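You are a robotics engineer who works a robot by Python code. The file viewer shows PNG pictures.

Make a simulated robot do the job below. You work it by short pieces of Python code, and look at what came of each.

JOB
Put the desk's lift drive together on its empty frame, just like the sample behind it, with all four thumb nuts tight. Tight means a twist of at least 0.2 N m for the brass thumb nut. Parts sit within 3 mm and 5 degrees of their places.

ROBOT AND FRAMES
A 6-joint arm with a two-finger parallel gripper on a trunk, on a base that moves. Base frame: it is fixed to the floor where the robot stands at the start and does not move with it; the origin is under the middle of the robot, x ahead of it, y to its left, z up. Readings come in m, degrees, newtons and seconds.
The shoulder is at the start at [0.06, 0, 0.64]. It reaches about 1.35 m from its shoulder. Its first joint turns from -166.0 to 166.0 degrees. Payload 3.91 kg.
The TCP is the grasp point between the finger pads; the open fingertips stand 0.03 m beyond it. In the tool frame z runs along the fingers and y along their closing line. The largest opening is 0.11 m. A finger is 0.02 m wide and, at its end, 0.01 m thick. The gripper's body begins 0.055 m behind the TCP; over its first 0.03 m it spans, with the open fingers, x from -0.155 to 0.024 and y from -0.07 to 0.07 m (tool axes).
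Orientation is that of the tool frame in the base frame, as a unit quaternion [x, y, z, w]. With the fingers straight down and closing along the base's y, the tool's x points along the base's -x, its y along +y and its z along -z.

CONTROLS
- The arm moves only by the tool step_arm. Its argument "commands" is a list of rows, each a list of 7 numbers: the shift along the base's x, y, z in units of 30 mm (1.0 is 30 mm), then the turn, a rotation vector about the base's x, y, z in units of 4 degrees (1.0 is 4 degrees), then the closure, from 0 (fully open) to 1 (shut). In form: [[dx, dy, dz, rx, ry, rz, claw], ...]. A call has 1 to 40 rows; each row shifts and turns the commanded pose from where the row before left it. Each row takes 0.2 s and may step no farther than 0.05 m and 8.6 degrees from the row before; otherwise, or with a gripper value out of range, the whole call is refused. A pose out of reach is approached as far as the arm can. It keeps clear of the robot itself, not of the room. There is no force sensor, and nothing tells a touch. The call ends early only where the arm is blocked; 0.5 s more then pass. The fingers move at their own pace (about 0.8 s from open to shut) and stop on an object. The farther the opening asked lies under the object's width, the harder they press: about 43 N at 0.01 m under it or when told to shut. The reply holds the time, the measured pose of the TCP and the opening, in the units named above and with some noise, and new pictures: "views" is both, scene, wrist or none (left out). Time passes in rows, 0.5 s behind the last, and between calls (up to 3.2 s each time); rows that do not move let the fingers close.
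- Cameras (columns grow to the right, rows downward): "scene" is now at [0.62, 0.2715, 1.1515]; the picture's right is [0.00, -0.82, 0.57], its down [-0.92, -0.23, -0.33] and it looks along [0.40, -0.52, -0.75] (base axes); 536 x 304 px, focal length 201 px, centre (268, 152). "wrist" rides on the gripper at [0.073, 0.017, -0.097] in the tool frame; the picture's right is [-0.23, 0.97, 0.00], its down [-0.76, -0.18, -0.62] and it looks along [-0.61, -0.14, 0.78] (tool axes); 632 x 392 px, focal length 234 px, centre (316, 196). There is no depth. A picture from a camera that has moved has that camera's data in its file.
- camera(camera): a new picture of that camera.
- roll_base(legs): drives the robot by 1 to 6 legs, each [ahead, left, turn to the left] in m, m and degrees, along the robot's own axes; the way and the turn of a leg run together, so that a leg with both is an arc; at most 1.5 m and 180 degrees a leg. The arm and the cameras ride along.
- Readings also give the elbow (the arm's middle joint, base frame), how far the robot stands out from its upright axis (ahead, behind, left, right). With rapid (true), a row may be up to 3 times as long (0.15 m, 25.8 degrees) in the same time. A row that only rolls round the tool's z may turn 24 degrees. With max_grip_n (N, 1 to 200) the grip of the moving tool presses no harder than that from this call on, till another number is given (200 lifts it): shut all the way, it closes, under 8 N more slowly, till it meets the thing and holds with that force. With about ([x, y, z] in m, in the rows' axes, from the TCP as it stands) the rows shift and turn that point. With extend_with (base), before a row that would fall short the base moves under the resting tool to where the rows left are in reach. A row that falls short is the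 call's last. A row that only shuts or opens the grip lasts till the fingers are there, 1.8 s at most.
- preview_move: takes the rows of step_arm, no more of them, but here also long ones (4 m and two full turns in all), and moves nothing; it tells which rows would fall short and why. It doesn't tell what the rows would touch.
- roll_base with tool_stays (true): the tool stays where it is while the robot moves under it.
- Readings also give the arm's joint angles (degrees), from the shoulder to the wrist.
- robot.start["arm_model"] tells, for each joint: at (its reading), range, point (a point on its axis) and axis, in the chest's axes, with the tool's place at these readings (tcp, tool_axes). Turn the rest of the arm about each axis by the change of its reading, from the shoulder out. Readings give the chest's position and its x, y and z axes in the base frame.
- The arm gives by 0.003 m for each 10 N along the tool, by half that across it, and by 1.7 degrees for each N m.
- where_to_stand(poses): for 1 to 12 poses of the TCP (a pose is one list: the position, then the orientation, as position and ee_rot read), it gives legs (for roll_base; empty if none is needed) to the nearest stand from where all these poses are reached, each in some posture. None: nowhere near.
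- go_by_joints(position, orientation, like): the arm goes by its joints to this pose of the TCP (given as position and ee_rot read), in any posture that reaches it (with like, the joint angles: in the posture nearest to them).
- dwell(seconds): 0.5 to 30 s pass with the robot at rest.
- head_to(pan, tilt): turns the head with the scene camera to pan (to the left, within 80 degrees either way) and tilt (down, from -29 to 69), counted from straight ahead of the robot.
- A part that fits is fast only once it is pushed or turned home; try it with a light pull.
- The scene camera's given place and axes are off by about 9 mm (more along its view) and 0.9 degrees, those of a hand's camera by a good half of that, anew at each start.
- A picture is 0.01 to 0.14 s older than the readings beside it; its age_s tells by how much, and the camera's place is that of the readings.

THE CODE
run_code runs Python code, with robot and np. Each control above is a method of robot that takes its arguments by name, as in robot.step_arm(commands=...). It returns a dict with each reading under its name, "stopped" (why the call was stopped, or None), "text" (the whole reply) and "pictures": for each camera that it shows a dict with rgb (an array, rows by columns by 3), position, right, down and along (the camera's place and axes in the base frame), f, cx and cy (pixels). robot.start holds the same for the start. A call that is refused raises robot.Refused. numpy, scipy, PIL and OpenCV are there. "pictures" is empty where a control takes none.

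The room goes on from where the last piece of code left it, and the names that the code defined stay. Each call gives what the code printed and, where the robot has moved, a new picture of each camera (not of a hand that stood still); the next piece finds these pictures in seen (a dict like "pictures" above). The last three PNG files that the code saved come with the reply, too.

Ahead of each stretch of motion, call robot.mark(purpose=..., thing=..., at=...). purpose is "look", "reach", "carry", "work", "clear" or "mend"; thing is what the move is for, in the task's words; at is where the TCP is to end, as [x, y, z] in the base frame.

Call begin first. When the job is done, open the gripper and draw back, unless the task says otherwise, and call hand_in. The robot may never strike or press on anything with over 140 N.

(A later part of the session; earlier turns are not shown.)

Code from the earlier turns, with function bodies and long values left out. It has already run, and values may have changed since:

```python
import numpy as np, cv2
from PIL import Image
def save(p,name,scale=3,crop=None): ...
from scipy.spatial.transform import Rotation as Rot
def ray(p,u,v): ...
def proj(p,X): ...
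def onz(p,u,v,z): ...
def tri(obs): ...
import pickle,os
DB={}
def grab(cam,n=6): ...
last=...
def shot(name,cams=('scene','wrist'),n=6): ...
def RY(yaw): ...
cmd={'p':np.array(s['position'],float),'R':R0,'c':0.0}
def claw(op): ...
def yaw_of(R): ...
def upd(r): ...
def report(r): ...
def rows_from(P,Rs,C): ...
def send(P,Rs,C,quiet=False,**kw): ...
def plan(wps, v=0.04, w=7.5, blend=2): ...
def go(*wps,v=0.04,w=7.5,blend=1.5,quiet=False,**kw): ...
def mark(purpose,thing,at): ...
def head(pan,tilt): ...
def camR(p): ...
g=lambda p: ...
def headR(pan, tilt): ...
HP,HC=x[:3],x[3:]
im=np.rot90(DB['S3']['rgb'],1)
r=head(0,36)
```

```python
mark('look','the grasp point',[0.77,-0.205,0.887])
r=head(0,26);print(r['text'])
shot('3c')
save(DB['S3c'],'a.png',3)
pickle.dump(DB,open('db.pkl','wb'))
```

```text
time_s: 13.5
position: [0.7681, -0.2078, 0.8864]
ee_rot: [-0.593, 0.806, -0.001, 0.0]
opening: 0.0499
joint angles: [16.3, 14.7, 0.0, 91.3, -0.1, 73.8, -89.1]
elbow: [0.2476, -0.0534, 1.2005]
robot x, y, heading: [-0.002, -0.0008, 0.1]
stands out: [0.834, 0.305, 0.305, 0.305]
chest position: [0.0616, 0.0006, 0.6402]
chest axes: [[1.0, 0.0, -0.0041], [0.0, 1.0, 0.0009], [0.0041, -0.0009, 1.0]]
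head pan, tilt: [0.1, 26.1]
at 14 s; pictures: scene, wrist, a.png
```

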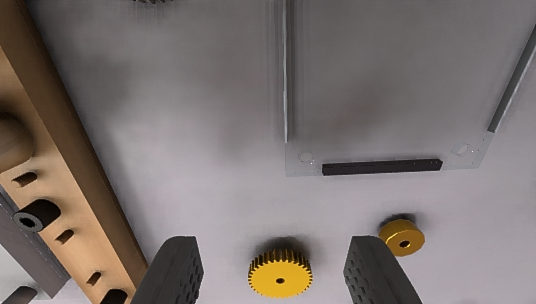

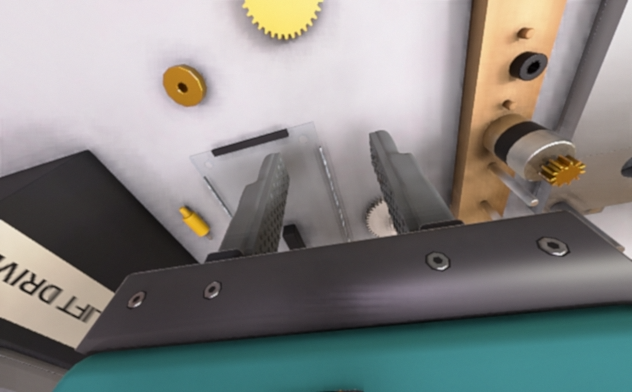

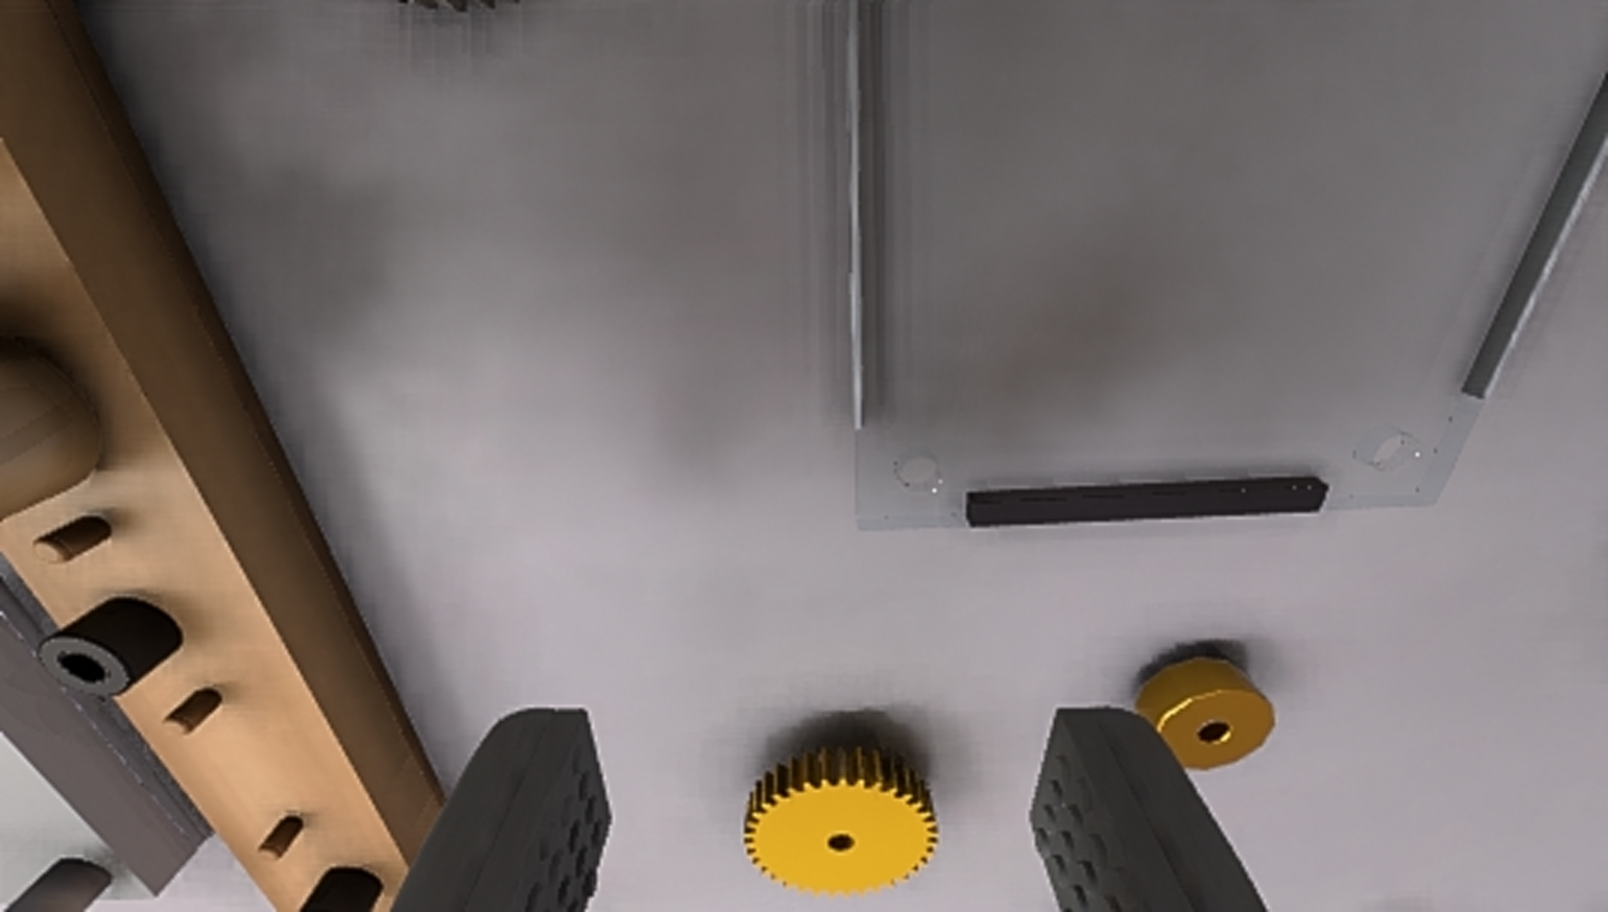

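```python
from scipy.optimize import least_squares
from scipy.ndimage import map_coordinates, gaussian_filter
def gray(p):
    if 'g' not in p: p['g']=p['img'].mean(2)
    return p['g']
def blob(p,u,v,r=3.5):
    g=gray(p)
    for it in range(4):
        xs=np.arange(-r,r+.01,.25);X,Y=np.meshgrid(xs,xs);m=X**2+Y**2<=r*r
        a=map_coordinates(g,[v-.5+Y,u-.5+X],order=1,mode='nearest')
        ring=(X**2+Y**2>(r*.8)**2)&m
        bg=np.median(a[ring]);lo=a[m].min()
        w=np.clip((bg-a)/(bg-lo+1e-6)-.35,0,.4)*m
        u+=(w*X).sum()/w.sum();v+=(w*Y).sum()/w.sum()
    return u,v
raw={
'h1':dict(S0=(957,810),W1=(737,317),S1b=(1063,478),S2=(603,174),W2=(1160,495)),
'h2':dict(S0=(989,841),W0=(323,523),W1=(680,246),S1b=(1080,549),S2=(578,281),W2=(1183,427)),
'h3':dict(S0=(1021,829),W0=(279,539),W1=(590,220),S1b=(1147,585),S2=(628,382),W2=(1145,360)),
'h4':dict(S0=(1054,859),W0=(209,521),W1=(509,129),S1b=(1165,656),S2=(605,482),W2=(1171,261)),
'yellow':dict(S0=(1081,579),W0=(332,762),W1=(297,496),S2=(1249,575),W2=(552,315),S3b=(689,754),S3c=(840,843)),
'nutB':dict(S0=(1059,494),S1=(1017,778),W1=(342,606),S2=(1476,489),W2=(436,429),S2b=(181,726),W3=(547,263),S3b=(1017,599),S3c=(1214,732)),
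'nutA':dict(S0=(805,708),S1=(311,798),W1=(941,509),S1b=(924,169)),
'green':dict(S0=(843,509),S1=(630,568),W1=(821,662)),
'white':dict(S0=(936,545),S1=(752,709),S1b=(1404,78),W2=(841,639)),
'blue':dict(S0=(1162,541),W0=(224,830),S2=(1439,885)),
'red':dict(S2=(924,763),W2=(773,37),W1=(120,233),S1b=(1562,705)),
'orange':dict(S2=(941,819),W1=(34,189),S1b=(1587,729)),
'black1':dict(S2=(913,401),W2=(912,408),W1=(495,397),S1b=(1380,470),W3=(1598,201),S3c=(80,664)),
'black2':dict(S2=(935,620),W2=(820,203),W1=(293,305),S1b=(1485,597)),
'nutC':dict(S0=(618,169),S1=(632,125)),'nutD':dict(S0=(507,104),S1=(552,24))}
corn={'boxFR':dict(S0=(1038,396),S1=(1050,641),W1=(360,714),W2=(291,512),S2b=(434,587),W3=(265,449),S3b=(1421,430)),
'boxFL':dict(S0=(860,262),S1=(870,358),S2b=(408,96))}
OBS=[]
for k,d in raw.items():
    for n,(U,V) in d.items():
        p=DB[n];u,v=U/3,V/3
        X,_=tri([(DB[m],a/3,b/3) for m,(a,b) in d.items()]);dist=np.linalg.norm(X-p['position'])
        rr=max(3,0.0026*p['f']/dist*1.35+1.2)
        if k in('black1','black2'): OBS.append((k,n,u,v,0.6));continue
        u2,v2=blob(p,u,v,rr)
        if np.hypot(u2-u,v2-v)>1.0: print('far',k,n,u,v,u2,v2);OBS.append((k,n,u,v,0.6))
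        else: OBS.append((k,n,u2,v2,0.25 if k[:3]!='nut' else 0.4))
for k,d in corn.items():
    for n,(U,V) in d.items(): OBS.append((k,n,U/3,V/3,0.6))
# nominal mounts
def nomW():
    Rs=[];ts=[]
    for n,p in DB.items():
        if n[0]=='W':
            R=Rot.from_quat(p['q']).as_matrix();Rs.append(R.T@camR(p));ts.append(R.T@(p['position']-p['tcp']))
    return Rot.from_matrix(Rs).mean().as_matrix(),np.mean(ts,0)
WR,WT=nomW();print(WT)
def mount(p,cal):
    if p['cam']=='wrist': R,t,d=WR,WT,cal[:8]
    else:
        H=headR(*p['head']);R,t,d=H,HP+H@HC,cal[8:16]
    return R@Rot.from_rotvec(d[3:6]).as_matrix(), t+R@d[:3], p['f']*(1+d[6]), d[7]
def station(n): 
    return {'2b':'2b'}.get(n[1:], n[1] if n[1] in '0123' and len(n)<=3 else n[1:])
def project(p,Rt,tt,cal,X):
    Rm,tm,f,k1=mount(p,cal);Rc=Rt@Rm;tc=tt+Rt@tm
    Y=(np.asarray(X)-tc)@Rc;x=Y[...,:2]/Y[...,2:]
    x=x*(1+k1*(x**2).sum(-1,keepdims=True))
    return x*f+[p['cx'],p['cy']]
def toolpose0(st):
    ps=[p for n,p in DB.items() if station(n)==st];Rs=[];ts=[]
    for p in ps:
        Rm,tm,_,_=mount(p,np.zeros(16));Rt=camR(p)@Rm.T
        Rs+=[Rt,Rot.from_quat(p['q']).as_matrix()];ts+=[p['tcp']]
    return Rot.from_matrix(Rs).mean().as_matrix(),np.mean(ts,0)
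def runBA(OBS,sf=0.02,sk=0.02):
    keys=sorted({o[0] for o in OBS});sts=sorted({station(o[1]) for o in OBS});T0={s_:toolpose0(s_) for s_ in sts}
    X0=[tri([(DB[o[1]],o[2],o[3]) for o in OBS if o[0]==k])[0] for k in keys]
    x0=np.r_[np.zeros(16+6*len(sts)),np.ravel(X0)]
    def f(x,det=False):
        cal=x[:16];D=x[16:16+6*len(sts)].reshape(-1,6);X=x[16+6*len(sts):].reshape(-1,3)
        T={s_:(Rot.from_rotvec(d[3:]).as_matrix()@T0[s_][0],T0[s_][1]+d[:3]) for s_,d in zip(sts,D)}
        e=np.array([(project(DB[n],*T[station(n)],cal,X[keys.index(k)])-[u,v]) for k,n,u,v,sg in OBS])
        if det: return cal,D,dict(zip(keys,X)),e,T
        return np.r_[(e/np.array([o[4] for o in OBS])[:,None]).ravel(),(D/np.r_[[.0004]*3,[.0015]*3]).ravel(),cal/np.tile([.008,.008,.012,.015,.015,.015,sf,sk],2)]
    r=least_squares(f,x0,loss='soft_l1',x_scale='jac');cov=np.linalg.inv(r.jac.T@r.jac)
    return f(r.x,True),np.sqrt(np.diag(cov))[:16],r.cost
np.set_printoptions(suppress=True,linewidth=170,precision=4)
for sf,sk in [(0.02,0.02),(1e-5,1e-5)]:
    (cal,D,PX,e,T),sd,cost=runBA(OBS,sf,sk)
    print('cost',cost,'rms',np.sqrt((e**2).mean()));print(cal.reshape(2,8));print(sd.reshape(2,8));print(D*[1000,1000,1000,57,57,57])
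for k,v in PX.items(): print(k,v)
for o,ee in zip(OBS,e):
    if np.abs(ee).max()>0.6: print(o[:2],ee)
```

```text
far yellow S0 360.3333333333333 193.0 361.39039080022036 192.81017117537792
far nutB S0 353.0 164.66666666666666 350.22818870879667 164.97400616368955
far nutB W1 114.0 202.0 114.01590787741549 203.101904587274
far nutB W2 145.33333333333334 143.0 145.8563317197432 141.9809526570257
far white S0 312.0 181.66666666666666 308.66943557132424 181.7911837209335
[ 0.07255875  0.01749352 -0.09665438]
cost 20.080398584066472 rms 0.2653759085580337
[[-0.0049  0.0016  0.0056  0.0068 -0.0127 -0.0008  0.0033  0.0009]
 [-0.0013 -0.005   0.0089 -0.0038 -0.0033  0.0039  0.0013 -0.0011]]
[[0.0009 0.0011 0.0012 0.0022 0.0018 0.0013 0.0034 0.0017]
 [0.0007 0.0009 0.0014 0.0019 0.0022 0.0008 0.0043 0.0013]]
[[ 0.1378 -0.0816  0.0675 -0.0453 -0.0332  0.0364]
 [-0.2312 -0.0881 -0.0557 -0.0017  0.062  -0.0243]
 [-0.1754  0.1865 -0.0204  0.0139  0.0605 -0.0364]
 [-0.1035  0.0915 -0.0504  0.0301  0.0246  0.0068]
 [ 0.588  -0.0948  0.0596 -0.0188 -0.0723  0.0442]]
cost 21.080129017223097 rms 0.2702696823596965
[[-0.0051  0.0015  0.0064  0.0069 -0.0117 -0.0006  0.      0.    ]
 [-0.0016 -0.005   0.0091 -0.0043 -0.0027  0.004   0.     -0.    ]]
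[[0.0008 0.0008 0.0008 0.0019 0.0012 0.0012 0.     0.    ]
 [0.0006 0.0008 0.0004 0.0019 0.0015 0.0007 0.     0.    ]]
[[ 0.1977 -0.1155  0.0681 -0.0332 -0.0264  0.0584]
 [-0.2623  0.0005 -0.0396 -0.0078  0.056  -0.0061]
 [-0.152   0.206  -0.0526  0.021   0.0472 -0.0347]
 [-0.1761  0.0783 -0.054   0.0293  0.0342  0.001 ]
 [ 0.6851 -0.1613  0.0794 -0.0254 -0.0772  0.0455]]
black1 [ 0.6433 -0.1851  0.8248]
black2 [ 0.6301 -0.2682  0.8239]
blue [ 0.8122 -0.4668  0.8152]
boxFL [ 1.0199 -0.03    0.8011]
boxFR [ 0.9564 -0.2915  0.7973]
green [0.765  0.0077 0.8151]
h1 [ 0.5672 -0.0857  0.8141]
h2 [ 0.5462 -0.1139  0.814 ]
h3 [ 0.5499 -0.1509  0.814 ]
h4 [ 0.5277 -0.1831  0.814 ]
nutA [0.6311 0.0386 0.8108]
nutB [ 0.837  -0.2829  0.8102]
nutC [0.9859 0.1986 0.8112]
nutD [0.9973 0.2753 0.8093]
orange [ 0.6108 -0.3477  0.834 ]
red [ 0.6113 -0.3112  0.8436]
white [ 0.7526 -0.087   0.8154]
yellow [ 0.7496 -0.2904  0.8141]
('yellow', 'S0') [ 0.8409 -0.4015]
('nutB', 'W1') [-0.3998  1.3906]
('nutB', 'W2') [ 0.5742 -0.603 ]
('black1', 'W2') [0.3083 1.2744]
('black1', 'W3') [0.6626 0.2321]
('black2', 'S1b') [-0.6037  0.0449]
('boxFR', 'S0') [-0.2668  0.8238]
('boxFR', 'W1') [ 0.7081 -0.7962]
('boxFL', 'S0') [-0.6121  0.2664]
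at 14 s; pictures: none, as the robot has not moved
```

```python
CAL=cal.copy();TP=dict(T)
def pose(n):
    st=station(n)
    if st not in TP: TP[st]=toolpose0(st)
    return TP[st]
def P(n,X): return project(DB[n],*pose(n),CAL,X)
def PT(n,Xt): return project(DB[n],np.eye(3),np.zeros(3),CAL,Xt)
def cam(n):
    p=DB[n];Rt,tt=pose(n);Rm,tm,f,k=mount(p,CAL);Rc=Rt@Rm
    return dict(position=tt+Rt@tm,right=Rc[:,0],down=Rc[:,1],along=Rc[:,2],f=f,cx=p['cx'],cy=p['cy'])
def Z(n,U,V,z,k=3): return onz(cam(n),U/k,V/k,z)
def TRI(*o,k=3): return tri([(cam(n),U/k,V/k) for n,U,V in o])
def view(n,crop=None,k=4,pts=(),lines=(),gamma=1.0):
    im=DB[n]['img'];H,W=im.shape[:2]
    x0,y0,x1,y1=[int(round(c)) for c in (crop or (0,0,W,H))]
    pad=400;im=cv2.copyMakeBorder(im,pad,pad,pad,pad,cv2.BORDER_CONSTANT)[y0+pad:y1+pad,x0+pad:x1+pad]
    im=255*(np.clip(im,0,255)/255)**gamma
    im=np.clip(cv2.resize(im,None,fx=k,fy=k,interpolation=cv2.INTER_CUBIC),0,255).astype(np.uint8).copy()
    cols=[(0,255,0),(255,0,0),(0,255,255),(255,0,255),(255,255,0)]
    for i,L in enumerate(lines):
        q=((np.asarray(L)-[x0,y0])*k-.5)*16
        cv2.polylines(im,[q.astype(np.int32)],False,cols[i%5],1,cv2.LINE_AA,4)
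    for i,S in enumerate(pts):
        for u,v in np.atleast_2d(S):
            cv2.circle(im,(int(((u-x0)*k-.5)*16),int(((v-y0)*k-.5)*16)),20,cols[i%5],-1,cv2.LINE_AA,4)
    cv2.putText(im,'%s x0=%d y0=%d k=%g'%(n,x0,y0,k),(4,14),cv2.FONT_HERSHEY_SIMPLEX,.45,(255,255,0),1)
    return im
def out(name,*ims,vert=False):
    ax=1 if vert else 0;m=max(i.shape[ax] for i in ims)
    ims=[np.pad(i,((0,0),(0,m-i.shape[1]),(0,0)) if vert else ((0,m-i.shape[0]),(0,0),(0,0))) for i in ims]
    Image.fromarray(np.concatenate(ims,0 if vert else 1)).save(name)
def fing(op): return [np.array([[-.01,sy*op/2,-0.0],[-.01,sy*op/2,.03],[.01,sy*op/2,.03],[.01,sy*op/2,-.03]]) for sy in(1,-1)]
out('a.png',view('S3c',(130,210,420,304),5,lines=[PT('S3c',f_) for f_ in fing(.05)],gamma=.6),view('W3',(200,110,490,270),5,lines=[PT('W3',f_) for f_ in fing(.05)]),vert=True)
out('b.png',view('W2',(170,100,520,270),5,lines=[PT('W2',f_) for f_ in fing(.11)]))
```

```text
at 14 s; pictures: a.png, b.png
```

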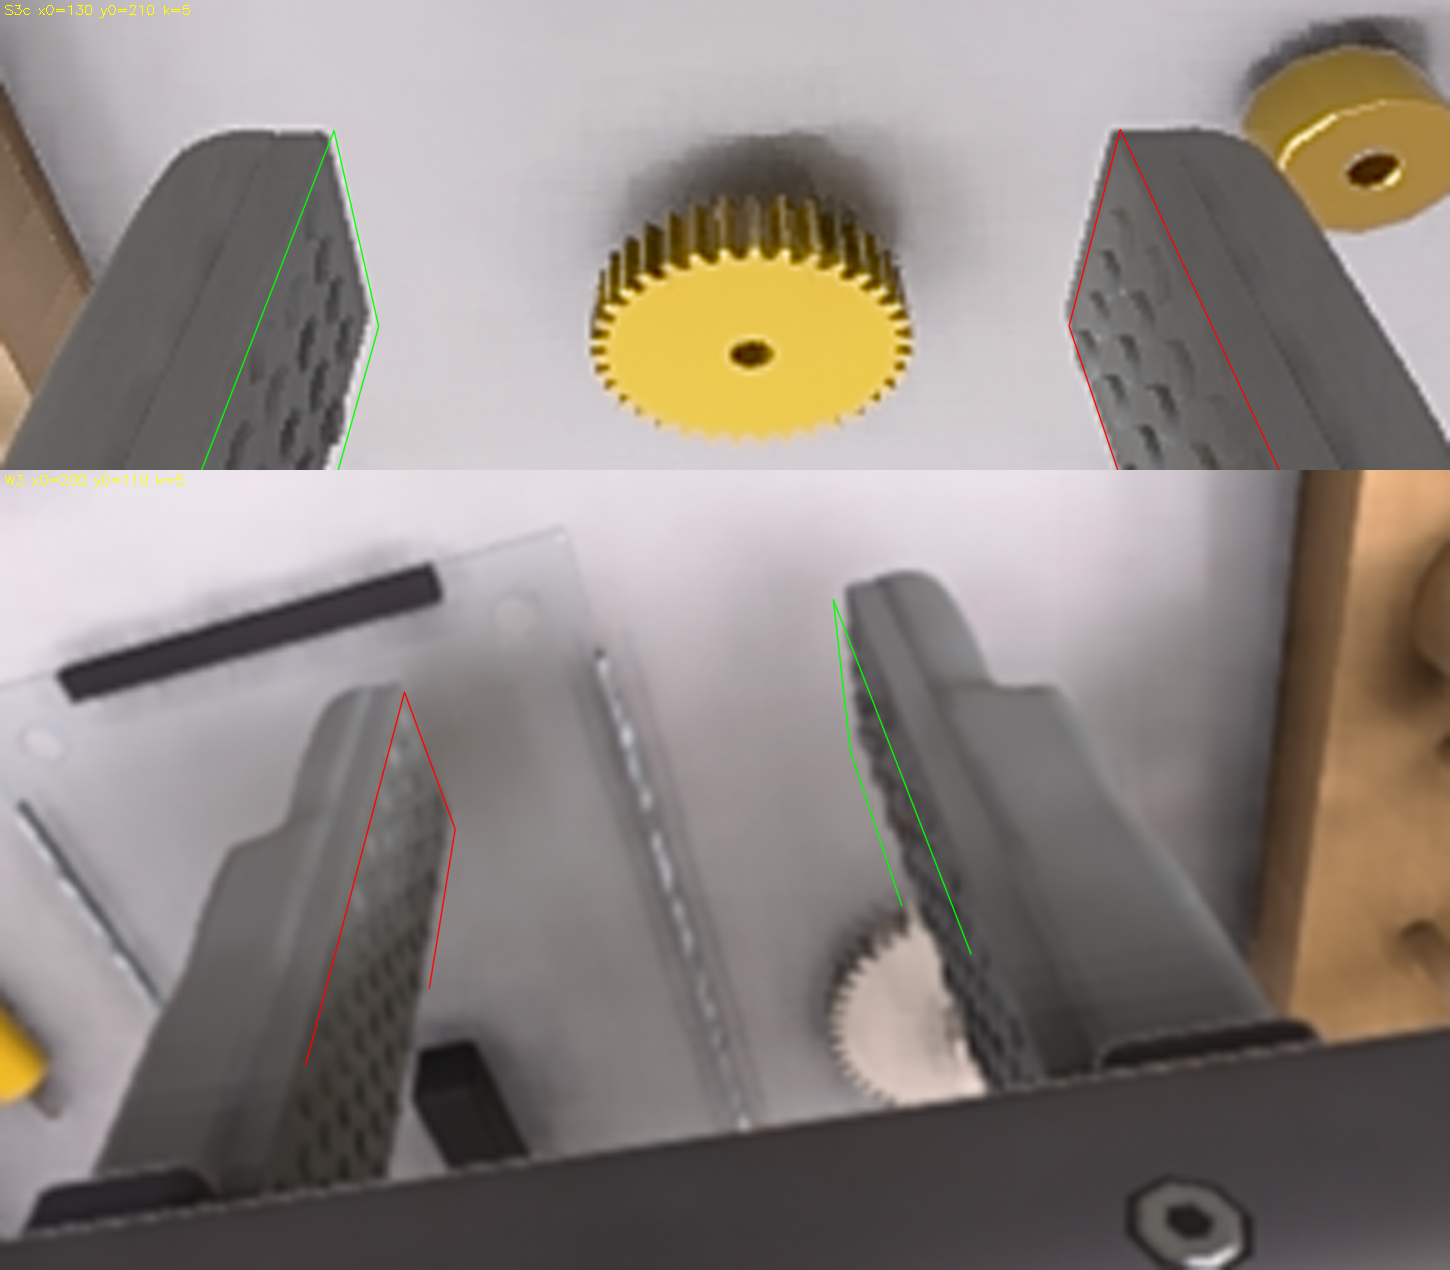

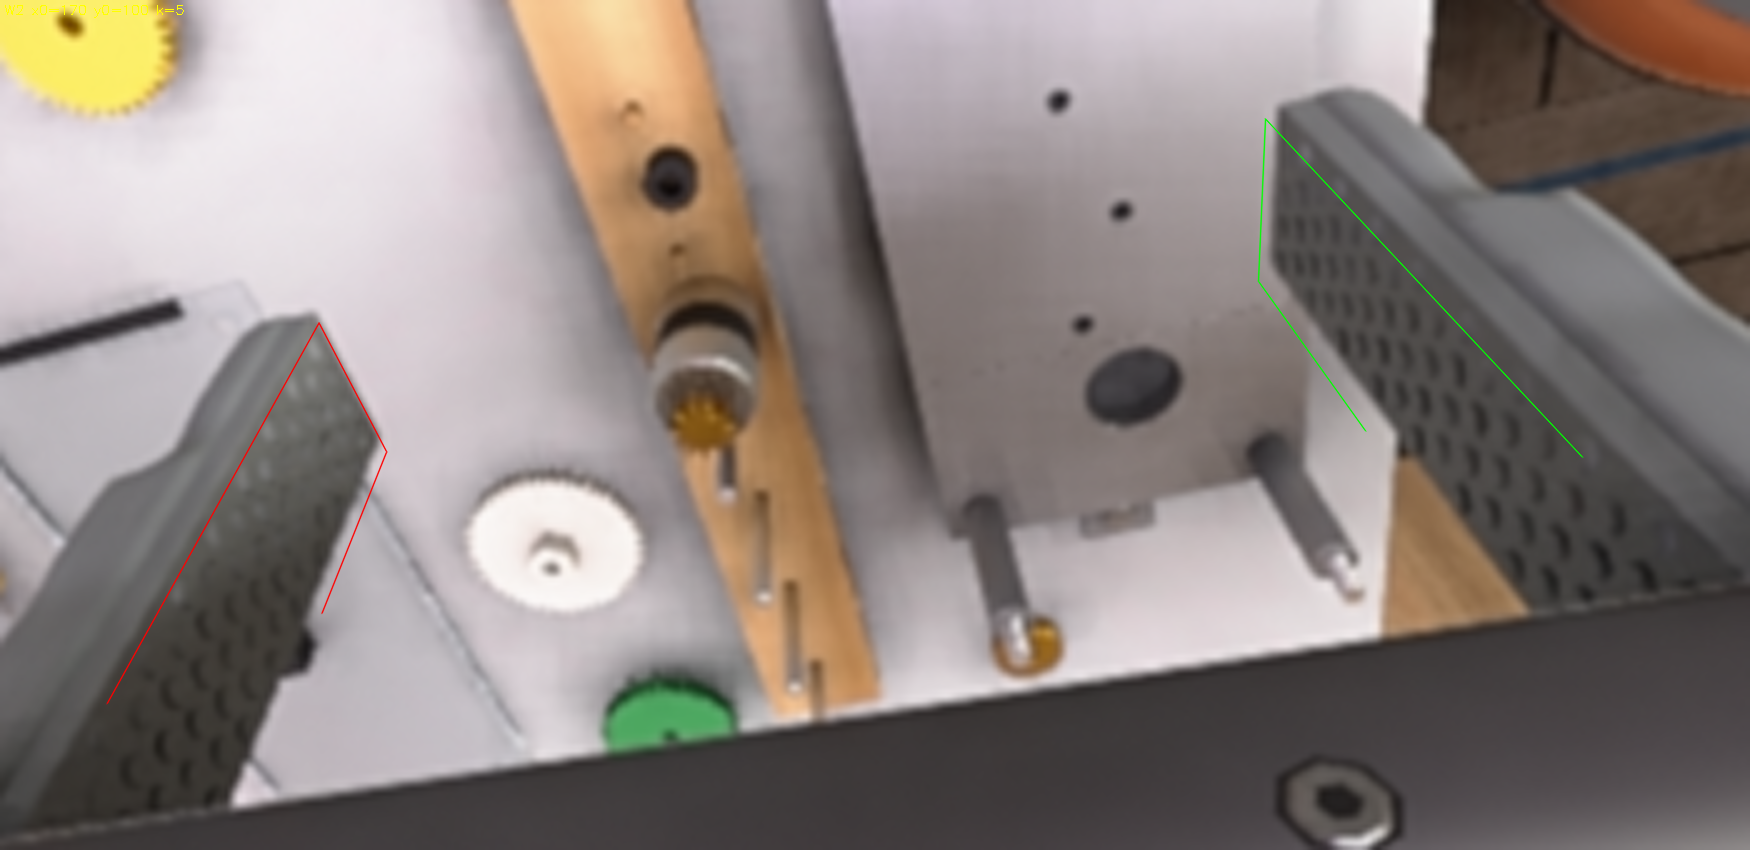

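```python
FOBS=[('S3c',-1,1,195.6,236.2),('S3c',1,1,204.2,273.6),('S3c',-1,-1,353.2,235.8),('S3c',1,-1,344.0,273.8),
('W3',1,1,369.0,133.4),('W3',1,-1,280,152.2),('W3',-1,-1,290,179.6),('W2',1,1,425.2,121.2),('W2',-1,1,424.2,152.6),('W2',1,-1,233,163),('W2',-1,-1,246.2,187.6),
('S3b',-1,1,267/3,633/3),('S3b',1,1,343/3,748/3),('S3b',-1,-1,790/3,567/3)]
from scipy.sparse import lil_matrix
def runBA(OBS,FOBS):
    keys=sorted({o[0] for o in OBS});sts=sorted({station(o[1]) for o in OBS});T0={s_:toolpose0(s_) for s_ in sts}
    X0=[tri([(cam(o[1]),o[2],o[3]) for o in OBS if o[0]==k])[0] for k in keys]
    names=sorted({o[1] for o in OBS});grp={n:np.array([i for i,o in enumerate(OBS) if o[1]==n]) for n in names}
    ki=np.array([keys.index(o[0]) for o in OBS]);UV=np.array([o[2:4] for o in OBS]);SG=np.array([o[4] for o in OBS])
    x0=np.r_[CAL[:6],CAL[8:14],np.zeros(3+6*len(sts)),np.ravel(X0)]
    def f(x,det=False):
        cal=np.r_[x[:6],0,0,x[6:12],0,0];fg=x[12:15];D=x[15:15+6*len(sts)].reshape(-1,6);X=x[15+6*len(sts):].reshape(-1,3)
        T={s_:(Rot.from_rotvec(d[3:]).as_matrix()@T0[s_][0],T0[s_][1]+d[:3]) for s_,d in zip(sts,D)}
        e=np.zeros((len(OBS),2))
        for n,ii in grp.items(): e[ii]=project(DB[n],*T[station(n)],cal,X[ki[ii]])-UV[ii]
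        ef=np.array([project(DB[n],np.eye(3),np.zeros(3),cal,[sx*(.01+fg[0]),sy*(DB[n]['open']/2+fg[1]),.03+fg[2]])-[u,v] for n,sx,sy,u,v in FOBS])
        if det: return cal,D,dict(zip(keys,X)),e,T,fg,ef
        return np.r_[(e/SG[:,None]).ravel(),(ef/.5).ravel(),fg/[.0005,.001,.0005],(D/np.r_[[.0004]*3,[.0015]*3]).ravel(),x[:12]/np.tile([.008,.008,.012,.015,.015,.015],2)]
    r=least_squares(f,x0,loss='soft_l1',x_scale='jac');cov=np.linalg.inv(r.jac.T@r.jac)
    return f(r.x,True),np.sqrt(np.diag(cov))[:12],r.cost
(cal,D,PX,e,T,fg,ef),sd,cost=runBA(OBS,FOBS)
print(cost,np.sqrt((e**2).mean()));print(cal.reshape(2,8),sd,fg);print(ef.T);print(D*[1000,1000,1000,57,57,57])
CAL=cal;TP.update(T)
for k,v in PX.items(): print(k,v)
L={'pin1top':[('S0',900,594),('S1',573,695),('S1b',1206,12),('W1',828,637)],
'pin2top':[('S0',944,616),('S1',634,786),('S1b',1277,128),('W1',760,602),('W2',987,712)],
'pin3top':[('S1',692,877),('S1b',1337,235),('W2',968,659)],
'pin4top':[('S1b',1395,333),('S2',963,135),('W1',608,524),('W2',946,597),('W3',1603,606)],
'mottop':[('S1b',1461,408),('S2',962,258),('W1',538,501),('W2',930,555),('W3',1706,520)],
'studFR':[('S1b',1250,890),('S2',429,731),('W2',1356,73)],'studBR':[('S1b',1462,770),('S2',734,716),('W2',1023,181),('W1',205,190)],
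'studFL':[('S1b',910,500),('W1',900,350),('W2',1322,654)],'studBL':[('S1b',1144,318),('W1',790,515),('W2',1123,694)],
'mhole':[('S1b',1003,450),('S2',553,84),('W1',801,326),('W2',1190,531)]}
for k,o in L.items():
    X,ee=TRI(*o);PX[k]=X;print(k,X,ee)
```

```text
31.74847725110424 0.2815182334342902
[[-0.0054  0.0026  0.007   0.0059 -0.0111  0.      0.      0.    ]
 [-0.0013 -0.0056  0.0082 -0.0029 -0.0027  0.0043  0.      0.    ]] [0.0002 0.0004 0.0003 0.0017 0.0011 0.001  0.0001 0.0004 0.0003 0.0016 0.0013 0.0007] [-0.0004  0.0008  0.0006]
[[ 0.0313 -0.0335  0.3308 -0.015  -0.6106  0.2223  0.0017 -0.0355 -0.574  -0.0059 -0.1772 -0.7702  0.0994 -0.3762]
 [ 0.3553 -0.123   0.4879 -0.4495  0.0711  0.4241 -0.5954 -0.0624 -0.0612 -0.1163  0.1151 -0.5605  0.9974 -0.4253]]
[[ 0.1877 -0.3237  0.0022 -0.0129  0.0158  0.0513]
 [-0.3542  0.0704 -0.0946  0.0044  0.0829 -0.0215]
 [-0.1538  0.303  -0.1555  0.0273  0.0498 -0.0443]
 [-0.0124  0.0797 -0.0015  0.0289 -0.0031  0.0048]
 [ 0.3227 -0.1462  0.2929 -0.0346 -0.0671  0.0447]]
black1 [ 0.6438 -0.184   0.8257]
black2 [ 0.6306 -0.2669  0.8248]
blue [ 0.8124 -0.4654  0.8157]
boxFL [ 1.0191 -0.0288  0.8026]
boxFR [ 0.9562 -0.2902  0.7981]
green [0.765  0.0084 0.8163]
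h1 [ 0.5679 -0.0848  0.8152]
h2 [ 0.547  -0.113   0.8151]
h3 [ 0.5507 -0.1498  0.8151]
h4 [ 0.5285 -0.1819  0.815 ]
nutA [0.6313 0.0393 0.8126]
nutB [ 0.8371 -0.2817  0.811 ]
nutC [0.9855 0.1992 0.8128]
nutD [0.9968 0.2757 0.8111]
orange [ 0.6113 -0.3458  0.835 ]
red [ 0.6118 -0.3098  0.8445]
white [ 0.7528 -0.0863  0.8167]
yellow [ 0.7499 -0.289   0.8149]
pin1top [0.6983 0.0004 0.863 ] [[0.4, -0.2], [0.0, -0.1], [-0.9, -0.5], [-0.1, -0.4]]
pin2top [ 0.6884 -0.039   0.8619] [[0.4, -0.4], [0.2, -0.4], [-1.4, 0.1], [-0.3, -0.5], [0.3, 0.2]]
pin3top [ 0.6776 -0.0775  0.8626] [[0.5, -0.6], [-0.1, 0.3], [0.4, -0.1]]
pin4top [ 0.6676 -0.1157  0.8626] [[-0.1, -0.2], [-0.1, 0.6], [-0.0, 0.1], [0.1, -0.0], [-0.1, 0.4]]
mottop [ 0.6583 -0.1435  0.8725] [[-0.3, 0.2], [-0.1, 0.6], [-0.4, -0.0], [0.4, 0.8], [-1.8, -0.5]]
studFR [ 0.48   -0.2237  0.8793] [[0.3, 0.9], [0.9, -1.0], [0.2, -0.1]]
studBR [ 0.5656 -0.2458  0.8794] [[0.2, 0.4], [0.3, 0.3], [0.1, -0.2], [0.9, 0.3]]
studFL [ 0.5337 -0.0142  0.8779] [[-0.8, 0.2], [-0.5, 0.9], [0.1, -0.4]]
studBL [ 0.6195 -0.0363  0.8798] [[-0.9, 0.1], [-0.5, 0.2], [-0.0, 0.1]]
mhole [ 0.5624 -0.0561  0.8135] [[-0.5, 0.4], [0.4, 1.0], [0.1, 0.6], [-0.0, 0.2]]
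at 14 s; pictures: none, as the robot has not moved
```

```python
def s3(U,V): return (536-(V/6+130))*3, U/6*3
tops=[]
for a,b,c in [((511,305),(787,251),(1203,305)),((787,295),(781,307),(1226,355)),((1083,305),(790,375),(1259,398)),((1437,296),(784,441),(1287,457))]:
    X,ee=TRI(('S3',*s3(*a)),('S2b',*b),('S1',*c));tops.append(X);print(X,ee)
tops=np.array(tops);Hs=np.array([PX['h%d'%i] for i in (1,2,3,4)])
off=(tops-Hs).mean(0);print(tops-Hs)
def zat(n,U,V,c,r):
    o,d=ray(cam(n),U/3,V/3);t=((c[:2]-o[:2])@d[:2])/(d[:2]@d[:2])-r/np.linalg.norm(d[:2]);return (o+d*t)[2]
def rad(n,a,b,c):
    o,d1=ray(cam(n),a[0]/3,a[1]/3);_,d2=ray(cam(n),b[0]/3,b[1]/3)
    an=abs(np.arctan2(d1[1],d1[0])-np.arctan2(d2[1],d2[0]));return np.linalg.norm(c[:2]-o[:2])*np.sin(an/2)
C=Hs+off;M=PX['mhole']+off
print('r red',rad('S3',s3(478,600),s3(596,600),C[0]),'orange',rad('S3',s3(738,670),s3(858,670),C[1]),'black',rad('S3',s3(1016,690),s3(1122,690),C[2]),'pin',rad('S3',s3(1057,400),s3(1104,400),C[2]),rad('S3',s3(762,360),s3(813,360),C[1]),'motor',rad('S3',s3(132,610),s3(407,600),M))
print('yellow r',rad('S3',s3(308,370),s3(713,370),C[0]),'green',rad('S3',s3(543,450),s3(1025,450),C[1]),'gpinion',rad('S3',s3(696,550),s3(890,550),C[1]))
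z0=np.mean([zat('S3',*s3(550,730),C[0],.006),zat('S3',*s3(800,754),C[1],.006),zat('S3',*s3(1070,724),C[2],.006),zat('S3',*s3(1390,747),C[3],.006)])
print('plate',z0,[zat('S3',*s3(*a),c,.006)-z0 for a,c in zip([(550,730),(800,754),(1070,724),(1390,747)],C)])
for k,a,c,r_ in [('pin2top',(787,295),C[1],0),('pin3top',(1083,305),C[2],0),('yellow top',(511,330),C[0],.02),('yellow bot',(511,415),C[0],.02),('red top',(520,500),C[0],.009),('green top',(787,423),C[1],.023),('green bot',(787,515),C[1],.023),('orange top',(795,588),C[1],.009),('blue top',(1110,516),C[2],.023),('blue bot',(1110,596),C[2],.023),('black3 top',(1070,645),C[2],.009),('white top',(1480,623),C[3],.026),('white bot',(1470,708),C[3],.026),('hub top',(1420,500),C[3],.007),('mot pinion top',(235,327),M,.007),('mot pinion bot',(240,413),M,.007),('mot body top',(250,478),M,.012),('band top',(265,611),M,.0135),('band bot',(280,742),M,.0135),('mot base',(285,779),M,.0135)]:
    print(k,round((zat('S3',*s3(*a),c,r_)-z0)*1000,1))
```

```text
[ 1.0588 -0.1285  0.9935] [[-1.4, -1.8], [-0.0, 0.3], [0.8, 0.1]]
[ 1.0393 -0.1564  0.9936] [[-1.4, -1.8], [-0.2, 0.1], [1.0, 0.2]]
[ 1.0402 -0.1923  0.994 ] [[-0.7, -0.1], [-0.4, -0.1], [0.8, -0.2]]
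[ 1.0189 -0.2238  0.9941] [[-0.3, 0.5], [-0.7, 0.1], [0.7, -0.5]]
[[ 0.4909 -0.0437  0.1783]
 [ 0.4923 -0.0435  0.1785]
 [ 0.4895 -0.0424  0.1789]
 [ 0.4904 -0.0419  0.1791]]
r red 0.00688583285433407 orange 0.006831088784169578 black 0.006676487924709843 pin 0.0027538085740109537 0.002688857693625812 motor 0.013586474800267825
yellow r 0.022114714411875843 green 0.025513557968882255 gpinion 0.010688180400810817
plate 0.9463586036106131 [np.float64(-8.37154324392353e-05), np.float64(4.604875078439985e-05), np.float64(8.66706057409683e-05), np.float64(-4.900392408602183e-05)]
pin2top 47.9
pin3top 48.2
yellow top 44.0
yellow bot 36.0
red top 27.1
green top 35.0
green bot 27.1
orange top 18.8
blue top 26.1
blue bot 17.9
black3 top 10.3
white top 17.3
white bot 9.2
hub top 27.3
mot pinion top 44.3
mot pinion bot 36.2
mot body top 30.0
band top 17.1
band bot 3.5
mot base -0.5
at 14 s; pictures: none, as the robot has not moved
```

```python
YAW=75.6
def bias(): return np.array(last['position'])-cmd['p']
def pair(n,Xw,half=(70,55),k=6,lines=None,gamma=.7,name='a.png'):
    ims=[]
    for c in 'SW':
        m=c+n;u,v=P(m,Xw)
        ims.append(view(m,(u-half[0],v-half[1],u+half[0],v+half[1]),k,lines=[P(m,L) for L in (lines or [])],gamma=gamma))
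    out(name,*ims)
def circ(c,r,n=48,a0=0,a1=360):
    a=np.radians(np.linspace(a0,a1,n));return np.asarray(c)+r*np.c_[np.cos(a),np.sin(a),0*a]
b=bias();tg=np.array([0.6583,-0.1435,0.915])
mark('reach','the motor',[0.6583,-0.1435,0.871])
r=go(dict(p=[0.735,-0.185,0.915]),dict(p=tg-b,yaw=YAW,op=0.045),v=0.035)
shot('m1')
M=PX['mottop']
pair('m1',M-[0,0,.02],half=(110,90),k=4,lines=[circ(M,.0085),circ(M-[0,0,.0135],.0135),circ(M-[0,0,.0565],.0135)])
```

```text
t 15.3 pos [0.6596, -0.1402, 0.9181] err mm [-0.6  0.5  2.5] rot err [ 0.18  0.14 -0.14] yaw 75.5 open 0.0456 J [13.3, 2.6, 0.0, 103.2, 0.2, 74.1, -88.8] stopped None
at 15 s; pictures: scene, wrist, a.png
```

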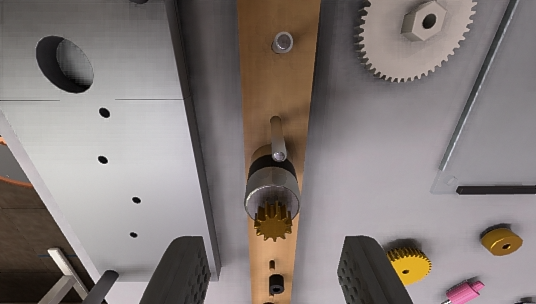

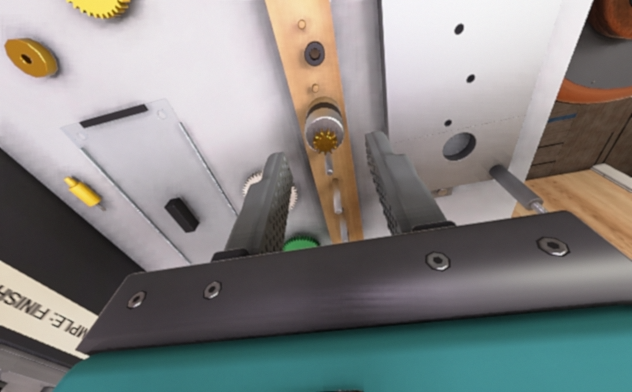

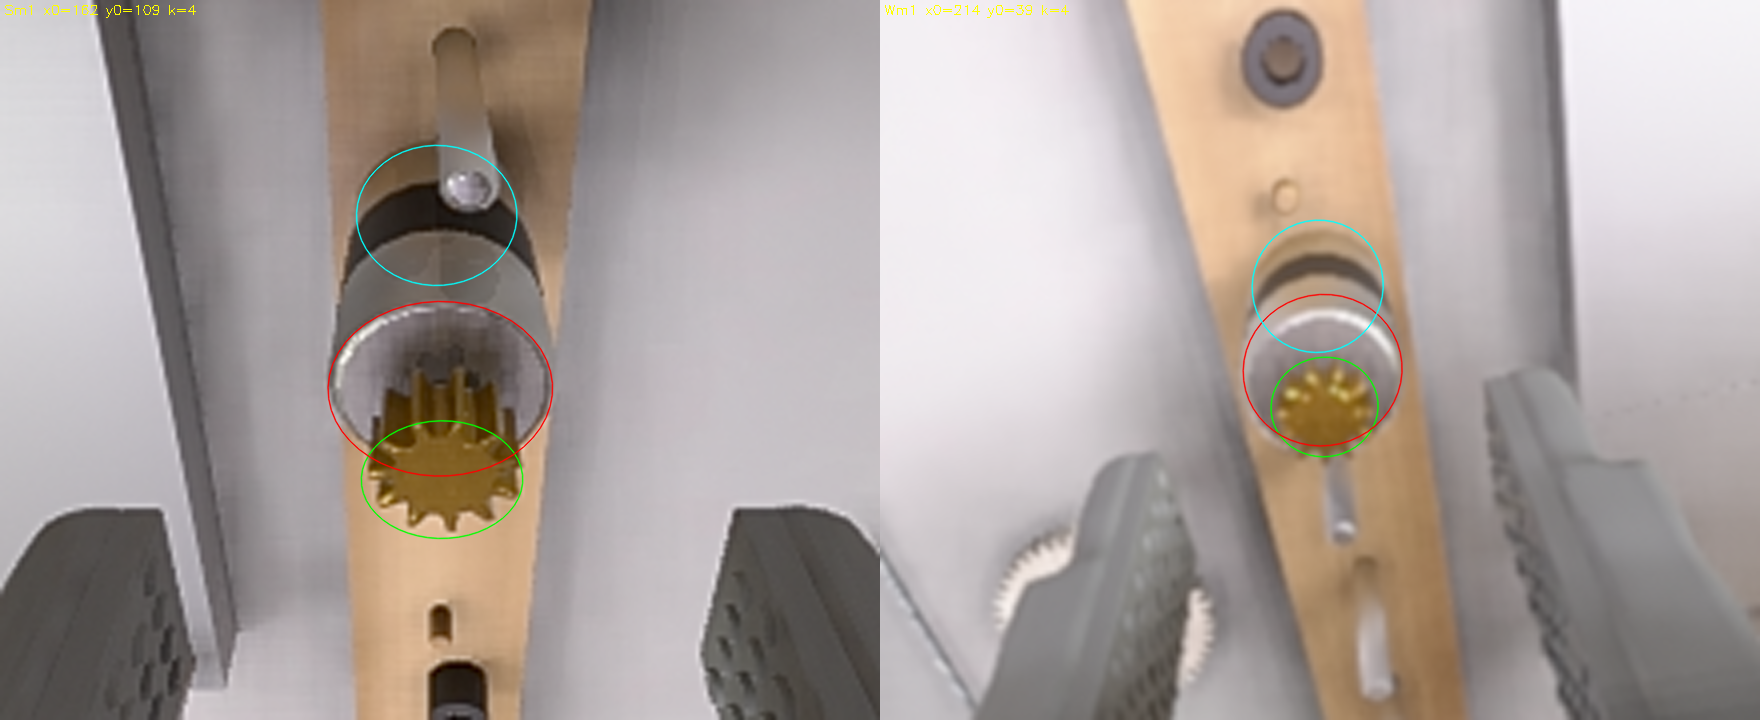

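```python
HEAD=[0.1,26.1]
_shot=shot
def shot(name,cams=('scene','wrist'),n=6):
    o=_shot(name,cams,n)
    for p in o: p['head_read']=p['head'];p['head']=list(HEAD);p['cmd']=cmd['p'].copy()
    return o
for n in ['S3c','W3c','Sm1','Wm1']: DB[n]['head']=list(HEAD)
def samp(n,uv,chan=None):
    p=DB[n]
    g=gray(p) if chan is None else p['img']@np.asarray(chan,np.float32)
    return map_coordinates(g,[uv[...,1]-.5,uv[...,0]-.5],order=3,mode='nearest') if False else map_coordinates(g,[uv[...,1]-.5,uv[...,0]-.5],order=1,mode='nearest')
def edge_scan(n,uv,nrm,w=2.5,pol=0,chan=None):
    # subpixel edge along normals; pol=+1: brighter along the normal
    ts=np.arange(-w-1.5,w+1.51,.25);q=uv[:,None,:]+nrm[:,None,:]*ts[None,:,None]
    from scipy.ndimage import gaussian_filter1d as gf
    if pol==0 and chan is None:
        G=np.sqrt(sum(gf(samp(n,q,c),2.0,axis=1,order=1)**2 for c in np.eye(3))/3)*4
    else:
        G=gf(samp(n,q,chan),2.0,axis=1,order=1)*4;G=G*pol if pol else np.abs(G)
    m=np.abs(ts)<=w;i=np.argmax(np.where(m,G,-1e9),1);st=G[np.arange(len(G)),i]
    Wt=np.clip(G-.5*st[:,None],0,None)*(np.abs(ts[None]-ts[i][:,None])<=1.5)
    t=(Wt*ts).sum(1)/(Wt.sum(1)+1e-9)
    H,W=DB[n]['img'].shape[:2];ok=(uv[:,0]>3)&(uv[:,0]<W-3)&(uv[:,1]>3)&(uv[:,1]<H-3)&(np.abs(ts[i])<w-.01)
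    return uv+nrm*t[:,None],st*ok
def nrm2d(fun,X,dX,outX):
    uv=fun(X);t=fun(X+dX*1e-5)-uv;t/=np.linalg.norm(t,axis=1,keepdims=True);nn=np.c_[t[:,1],-t[:,0]]
    sg=np.sign(((fun(X+outX*1e-5)-uv)*nn).sum(1));return uv,nn*sg[:,None]
def fitcirc(n,c,r,pol=1,w=1.8,ang=None,minst=4,freer=True,chan=None,it=4):
    c=np.array(c,float);a=np.radians(np.arange(0,360,10) if ang is None else ang);E=np.c_[np.cos(a),np.sin(a),0*a];Tn=np.c_[-np.sin(a),np.cos(a),0*a]
    for k in range(it):
        uv,nn=nrm2d(lambda X:P(n,X),c+r*E,Tn,E);q,st=edge_scan(n,uv,nn,w,pol,chan);ok=st>max(minst,.25*np.percentile(st,80))
        if ok.sum()<max(5,len(a)*.4): return None
        f=lambda x:((P(n,c+[x[0],x[1],0]+(r+x[2]*freer)*E[ok])-q[ok])*nn[ok]).sum(1)
        s_=least_squares(lambda x:np.r_[f(x*1e-3),x[2]*.01],np.zeros(3),loss='cauchy',f_scale=.3);x=s_.x*1e-3
        c=c+[x[0],x[1],0];r=r+x[2]*freer
    return dict(c=c,r=r,uv=P(n,c),rms=float(np.sqrt(np.median(s_.fun**2))),frac=ok.mean(),q=q[ok])
for n in ['Sm1','Wm1','S2','W2','S1b','W1']:
    for k in ['h1','h2','h3','h4','mhole']:
        f_=fitcirc(n,PX[k]*[1,1,0]+[0,0,.8151],.0028 if k!='mhole' else .0135,pol=1,w=1.8 if k!='mhole' else 2.5)
        if f_: print(n,k,((f_['c']-PX[k])*1000).round(2),'r %.2f rms %.2f frac %.2f'%(f_['r']*1000,f_['rms'],f_['frac']))
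```

```text
Sm1 h1 [ 1.67  0.42 -0.14] r 3.07 rms 0.06 frac 1.00
Sm1 h2 [ 1.97  0.6  -0.02] r 3.02 rms 0.06 frac 1.00
Sm1 h3 [ 1.96  0.99 -0.01] r 2.96 rms 0.06 frac 1.00
Sm1 h4 [2.27 1.21 0.08] r 2.88 rms 0.06 frac 1.00
Sm1 mhole [ 2.   -0.01  1.63] r 14.42 rms 0.10 frac 0.83
Wm1 h1 [ 1.15  0.29 -0.14] r 2.67 rms 0.05 frac 1.00
Wm1 h2 [ 1.26  0.36 -0.02] r 2.77 rms 0.08 frac 1.00
Wm1 h3 [ 1.19  0.55 -0.01] r 2.88 rms 0.06 frac 1.00
Wm1 mhole [ 1.51 -0.39  1.63] r 14.10 rms 0.10 frac 1.00
S2 h1 [-0.01  0.01 -0.14] r 3.02 rms 0.08 frac 1.00
S2 h2 [ 0.08 -0.05 -0.02] r 3.04 rms 0.05 frac 1.00
S2 h3 [-0.1  -0.03 -0.01] r 2.91 rms 0.06 frac 1.00
S2 h4 [ 0.1  -0.07  0.08] r 2.91 rms 0.06 frac 1.00
S2 mhole [ 0.25 -0.26  1.63] r 14.46 rms 0.08 frac 1.00
W2 h1 [ 0.01 -0.17 -0.14] r 2.53 rms 0.03 frac 1.00
W2 h2 [-0.11 -0.14 -0.02] r 2.42 rms 0.02 frac 1.00
W2 h3 [ 0.04 -0.08 -0.01] r 2.46 rms 0.02 frac 1.00
W2 h4 [-0.17  0.02  0.08] r 2.54 rms 0.08 frac 1.00
W2 mhole [ 0.24 -0.68  1.63] r 13.90 rms 0.08 frac 1.00
S1b h1 [ 0.02 -0.19 -0.14] r 2.77 rms 0.07 frac 1.00
S1b h2 [ 0.11 -0.09 -0.02] r 2.66 rms 0.04 frac 1.00
S1b h3 [ 0.08 -0.03 -0.01] r 2.68 rms 0.06 frac 1.00
S1b h4 [0.02 0.07 0.08] r 2.67 rms 0.06 frac 1.00
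S1b mhole [0.28 0.21 1.63] r 14.62 rms 0.08 frac 0.72
W1 h1 [ 0.04  0.08 -0.14] r 2.55 rms 0.03 frac 1.00
W1 h2 [ 0.13  0.05 -0.02] r 2.35 rms 0.03 frac 1.00
W1 h3 [-0.04  0.05 -0.01] r 2.42 rms 0.02 frac 1.00
W1 h4 [0.04 0.09 0.08] r 2.56 rms 0.10 frac 1.00
W1 mhole [-0.11  0.11  1.63] r 14.44 rms 0.11 frac 0.94
at 15 s; pictures: none, as the robot has not moved
```

```python
LM={k:[PX[k],.0028] for k in ['h1','h2','h3','h4']};LM['mhole']=[PX['mhole']*[1,1,0]+[0,0,.8151],.0143]
OBS=[o for o in OBS if o[0] not in LM]
def addobs(n,keys=None,sg=.12,verbose=False):
    for k in keys or LM:
        c,r_=LM[k][:2];d=c-cam(n)['position']
        if d@cam(n)['along']<0.02: continue
        f_=fitcirc(n,c,r_,pol=1,w=2.2)
        if f_ and f_['frac']>.8 and f_['rms']<.16 and abs(f_['r']-r_)<.0008 and np.linalg.norm(f_['c']-c)<.004:
            OBS.append((k,n,*f_['uv'],sg))
            if verbose: print(n,k,((f_['c']-c)*1000).round(2),round(f_['r']*1000,2))
for n in ['S0','W0','W1','S1b','S2','W2','W2b','Sm1','Wm1']: addobs(n,sg=.15 if n[1]!='0' else .25)
for k,n,r_ in [('nutB','Sm1',.0028),('nutB','Wm1',.0028),('white','Sm1',.0028),('yellow','Sm1',.0028)]:
    f_=fitcirc(n,PX[k]+[.0015,.0005,0],r_,pol=1,w=2.2);print(k,n,f_['c']-PX[k],f_['r'],f_['rms']);OBS.append((k,n,*f_['uv'],.3))
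for k,n in [('black1','Wm1'),('black1','W3'),('black1','S3c')]:
    f_=fitcirc(n,PX[k],.0065 if n=='Wm1' else .003,pol=1,w=2.2);print(k,n,f_['c']-PX[k],f_['r'],f_['rms'])
(cal,D,PXn,e,T,fg,ef),sd,cost=runBA(OBS,FOBS)
print(cost,np.sqrt((e**2).mean()));print(cal.reshape(2,8),sd,fg);print(sorted({station(o[1]) for o in OBS}));print(D*[1000,1000,1000,57,57,57])
CAL=cal;TP.update(T);PX.update(PXn)
for k in LM: LM[k][0]=PX[k];print(k,PX[k])
for o,ee in zip(OBS,e):
    if np.abs(ee).max()>2.5*o[4]: print(o[:2],ee)
for n,p in DB.items():
    Rm,tm,_,_=mount(p,np.zeros(16));Rt=camR(p)@Rm.T
    print(n,'cam-implied minus reading',((p['position']-Rt@tm-p['tcp'])*1000).round(2),'rot',Rot.from_matrix(Rt@pose(n)[0].T).as_rotvec(degrees=True).round(2))
```

```text
nutB Sm1 [-0.0001  0.0018  0.    ] 0.002889102775227647 0.14632816510940508
nutB Wm1 [0.0008 0.001  0.    ] 0.0028719782846499723 0.22004487269837097
white Sm1 [0.0009 0.0011 0.    ] 0.0031737204594541853 0.042367156223844
yellow Sm1 [0.0005 0.0015 0.    ] 0.0029040642269609843 0.07833493486668522
black1 Wm1 [0.001  0.0003 0.    ] 0.007335713090320305 0.16829219670272708
black1 W3 [0.0002 0.0001 0.    ] 0.0032354594245860725 0.1081999807721191
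black1 S3c [-0.0005 -0.0008  0.    ] 0.003354781932423386 0.15396948809515998
43.55402484126772 0.26865629432175087
[[-0.0056  0.0019  0.0072  0.0036 -0.0105  0.0005  0.      0.    ]
 [-0.0013 -0.0061  0.0085 -0.0031 -0.0033  0.004   0.      0.    ]] [0.0002 0.0003 0.0003 0.0014 0.0008 0.0009 0.0001 0.0003 0.0003 0.0014 0.0012 0.0006] [-0.0004  0.0009  0.0013]
['0', '1', '2', '2b', '3', 'm1']
[[ 0.2035 -0.2098 -0.0261  0.0275  0.0199  0.0474]
 [-0.269   0.0576 -0.2509  0.012   0.0713 -0.0154]
 [ 0.1012  0.2085 -0.4321  0.0343  0.0081 -0.0448]
 [-0.0882  0.2414  0.0337  0.03   -0.0017  0.0118]
 [ 0.6775  0.0211  0.228  -0.0226 -0.0612  0.0602]
 [-0.5098 -0.4028  0.4553 -0.045   0.0411 -0.0302]]
h1 [ 0.5683 -0.0846  0.8144]
h2 [ 0.5475 -0.1127  0.8143]
h3 [ 0.551  -0.1496  0.8143]
h4 [ 0.5289 -0.1818  0.8142]
mhole [ 0.5629 -0.056   0.8141]
S0 cam-implied minus reading [ 0.27 -0.34  0.13] rot [-0.03 -0.1  -0.  ]
W0 cam-implied minus reading [-0.3   1.58  0.4 ] rot [ 0.01 -0.09 -0.07]
S1 cam-implied minus reading [-0.06 -0.38 -0.91] rot [-0.04 -0.19  0.08]
W1 cam-implied minus reading [-1.01 -0.3   0.22] rot [-0.08 -0.1   0.04]
S1b cam-implied minus reading [-0.43 -0.15 -0.12] rot [-0.01 -0.11  0.05]
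S2 cam-implied minus reading [ 0.37  0.43 -0.1 ] rot [ 0.01 -0.07  0.06]
W2 cam-implied minus reading [ 1.16  0.74 -1.16] rot [-0.11 -0.08  0.01]
S2b cam-implied minus reading [ 0.01  0.53 -0.27] rot [ 0.04 -0.04 -0.06]
W2b cam-implied minus reading [ 0.26  0.77 -0.47] rot [-0.    0.   -0.06]
S3 cam-implied minus reading [0.59 0.35 1.1 ] rot [0.01 0.03 0.03]
W3 cam-implied minus reading [ 0.24 -0.29  0.32] rot [-0.01  0.15 -0.07]
S3b cam-implied minus reading [0.83 0.69 1.78] rot [0.03 0.04 0.04]
W3b cam-implied minus reading [ 0.27 -0.26  0.34] rot [-0.    0.13 -0.07]
S3c cam-implied minus reading [0.95 0.47 1.59] rot [0.03 0.04 0.04]
W3c cam-implied minus reading [ 0.27 -0.27  0.34] rot [-0.    0.13 -0.07]
Sm1 cam-implied minus reading [-0.25 -0.24  1.29] rot [ 0.05 -0.11  0.04]
Wm1 cam-implied minus reading [-0.79 -0.28  0.05] rot [ 0.05 -0.11 -0.01]
at 15 s; pictures: none, as the robot has not moved
```

```python
def toolpose0(st):
    ps=[p for n,p in DB.items() if station(n)==st];Rs=[];ts=[]
    for p in ps:
        Rm,tm,_,_=mount(p,np.zeros(16));Rt=camR(p)@Rm.T
        Rs+=[Rt,Rt,Rot.from_quat(p['q']).as_matrix()];ts+=[p['position']-Rt@tm]*2+[p['tcp']]
    return Rot.from_matrix(Rs).mean().as_matrix(),np.mean(ts,0)
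def TR(*o): return tri([(cam(n),u,v) for n,u,v in o])
M,ee=TR(('Sm1',272.75,228.5),('Wm1',325,138));print(M,ee,pose('m1')[1])
d=np.array([M[0],M[1],0.872])-pose('m1')[1];print(d)
mark('reach','the motor',[M[0],M[1],0.872])
r=go(dict(p=cmd['p']+d*[1,1,.25],v=.02),dict(p=cmd['p']+d,op=0.038,v=.02))
shot('m2')
pair('m2',M-[0,0,.03],half=(110,90),k=4,lines=[circ(M,.008),circ(M-[0,0,.0135],.0135),circ(M-[0,0,.0565],.0135)])
print(pose('m2')[1],pose('m2')[1]-cmd['p'])
```

```text
[ 0.6574 -0.1452  0.8704] [[-0.3, -0.0], [-0.2, 0.0]] [0.4997 0.0004 1.05  ]
[ 0.1577 -0.1456 -0.178 ]
STOPPED time_s: 19.2
position: [0.822, -0.2893, 0.8359]
ee_rot: [-0.61, 0.792, -0.024, 0.027]
opening: 0.0403
joint angles: [21.2, 21.7, 0.0, 86.6, 1.3, 67.5, -96.7]
elbow: [0.3018, -0.0934, 1.1716]
joints allow a turn about the tool's z of: [260.0, -70.0]
robot x, y, heading: [-0.0019, -0.0008, 0.1]
stands out: [0.878, 0.305, 0.305, 0.383]
chest position: [0.0626, -0.0009, 0.6386]
chest axes: [[1.0, 0.0005, -0.005], [-0.0005, 1.0, 0.0015], [0.005, -0.0015, 1.0]]
head pan, tilt: [0.1, 26.1]
stopped in row 18: the arm was blocked; the commanded pose is now the measured one
t 19.2 pos [0.822, -0.2893, 0.8359] err mm [ 4.1 -3.  98.3] rot err [-0.28 -4.13 -0.39] yaw 75.2 open 0.0403 J [21.2, 21.7, 0.0, 86.6, 1.3, 67.5, -96.7] stopped stopped in row 18: the arm was blocked; the commanded pose is now the measured one
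Traceback (most recent call last):
  File "code22", line 14, in <module>
    pair('m2',M-[0,0,.03],half=(110,90),k=4,lines=[circ(M,.008),circ(M-[0,0,.0135],.0135),circ(M-[0,0,.0565],.0135)])
    ~~~~^^^^^^^^^^^^^^^^^^^^^^^^^^^^^^^^^^^^^^^^^^^^^^^^^^^^^^^^^^^^^^^^^^^^^^^^^^^^^^^^^^^^^^^^^^^^^^^^^^^^^^^^^^^^^
  File "code19", line 8, in pair
    ims.append(view(m,(u-half[0],v-half[1],u+half[0],v+half[1]),k,lines=[P(m,L) for L in (lines or [])],gamma=gamma))
               ~~~~^^^^^^^^^^^^^^^^^^^^^^^^^^^^^^^^^^^^^^^^^^^^^^^^^^^^^^^^^^^^^^^^^^^^^^^^^^^^^^^^^^^^^^^^^^^^^^^^^
  File "code16", line 19, in view
    im=np.clip(cv2.resize(im,None,fx=k,fy=k,interpolation=cv2.INTER_CUBIC),0,255).astype(np.uint8).copy()
               ~~~~~~~~~~^^^^^^^^^^^^^^^^^^^^^^^^^^^^^^^^^^^^^^^^^^^^^^^^^
cv2.error: OpenCV(4.12.0) /io/opencv/modules/imgproc/src/resize.cpp:4208: error: (-215:Assertion failed) !ssize.empty() in function 'resize'
at 19 s; pictures: scene, wrist
```

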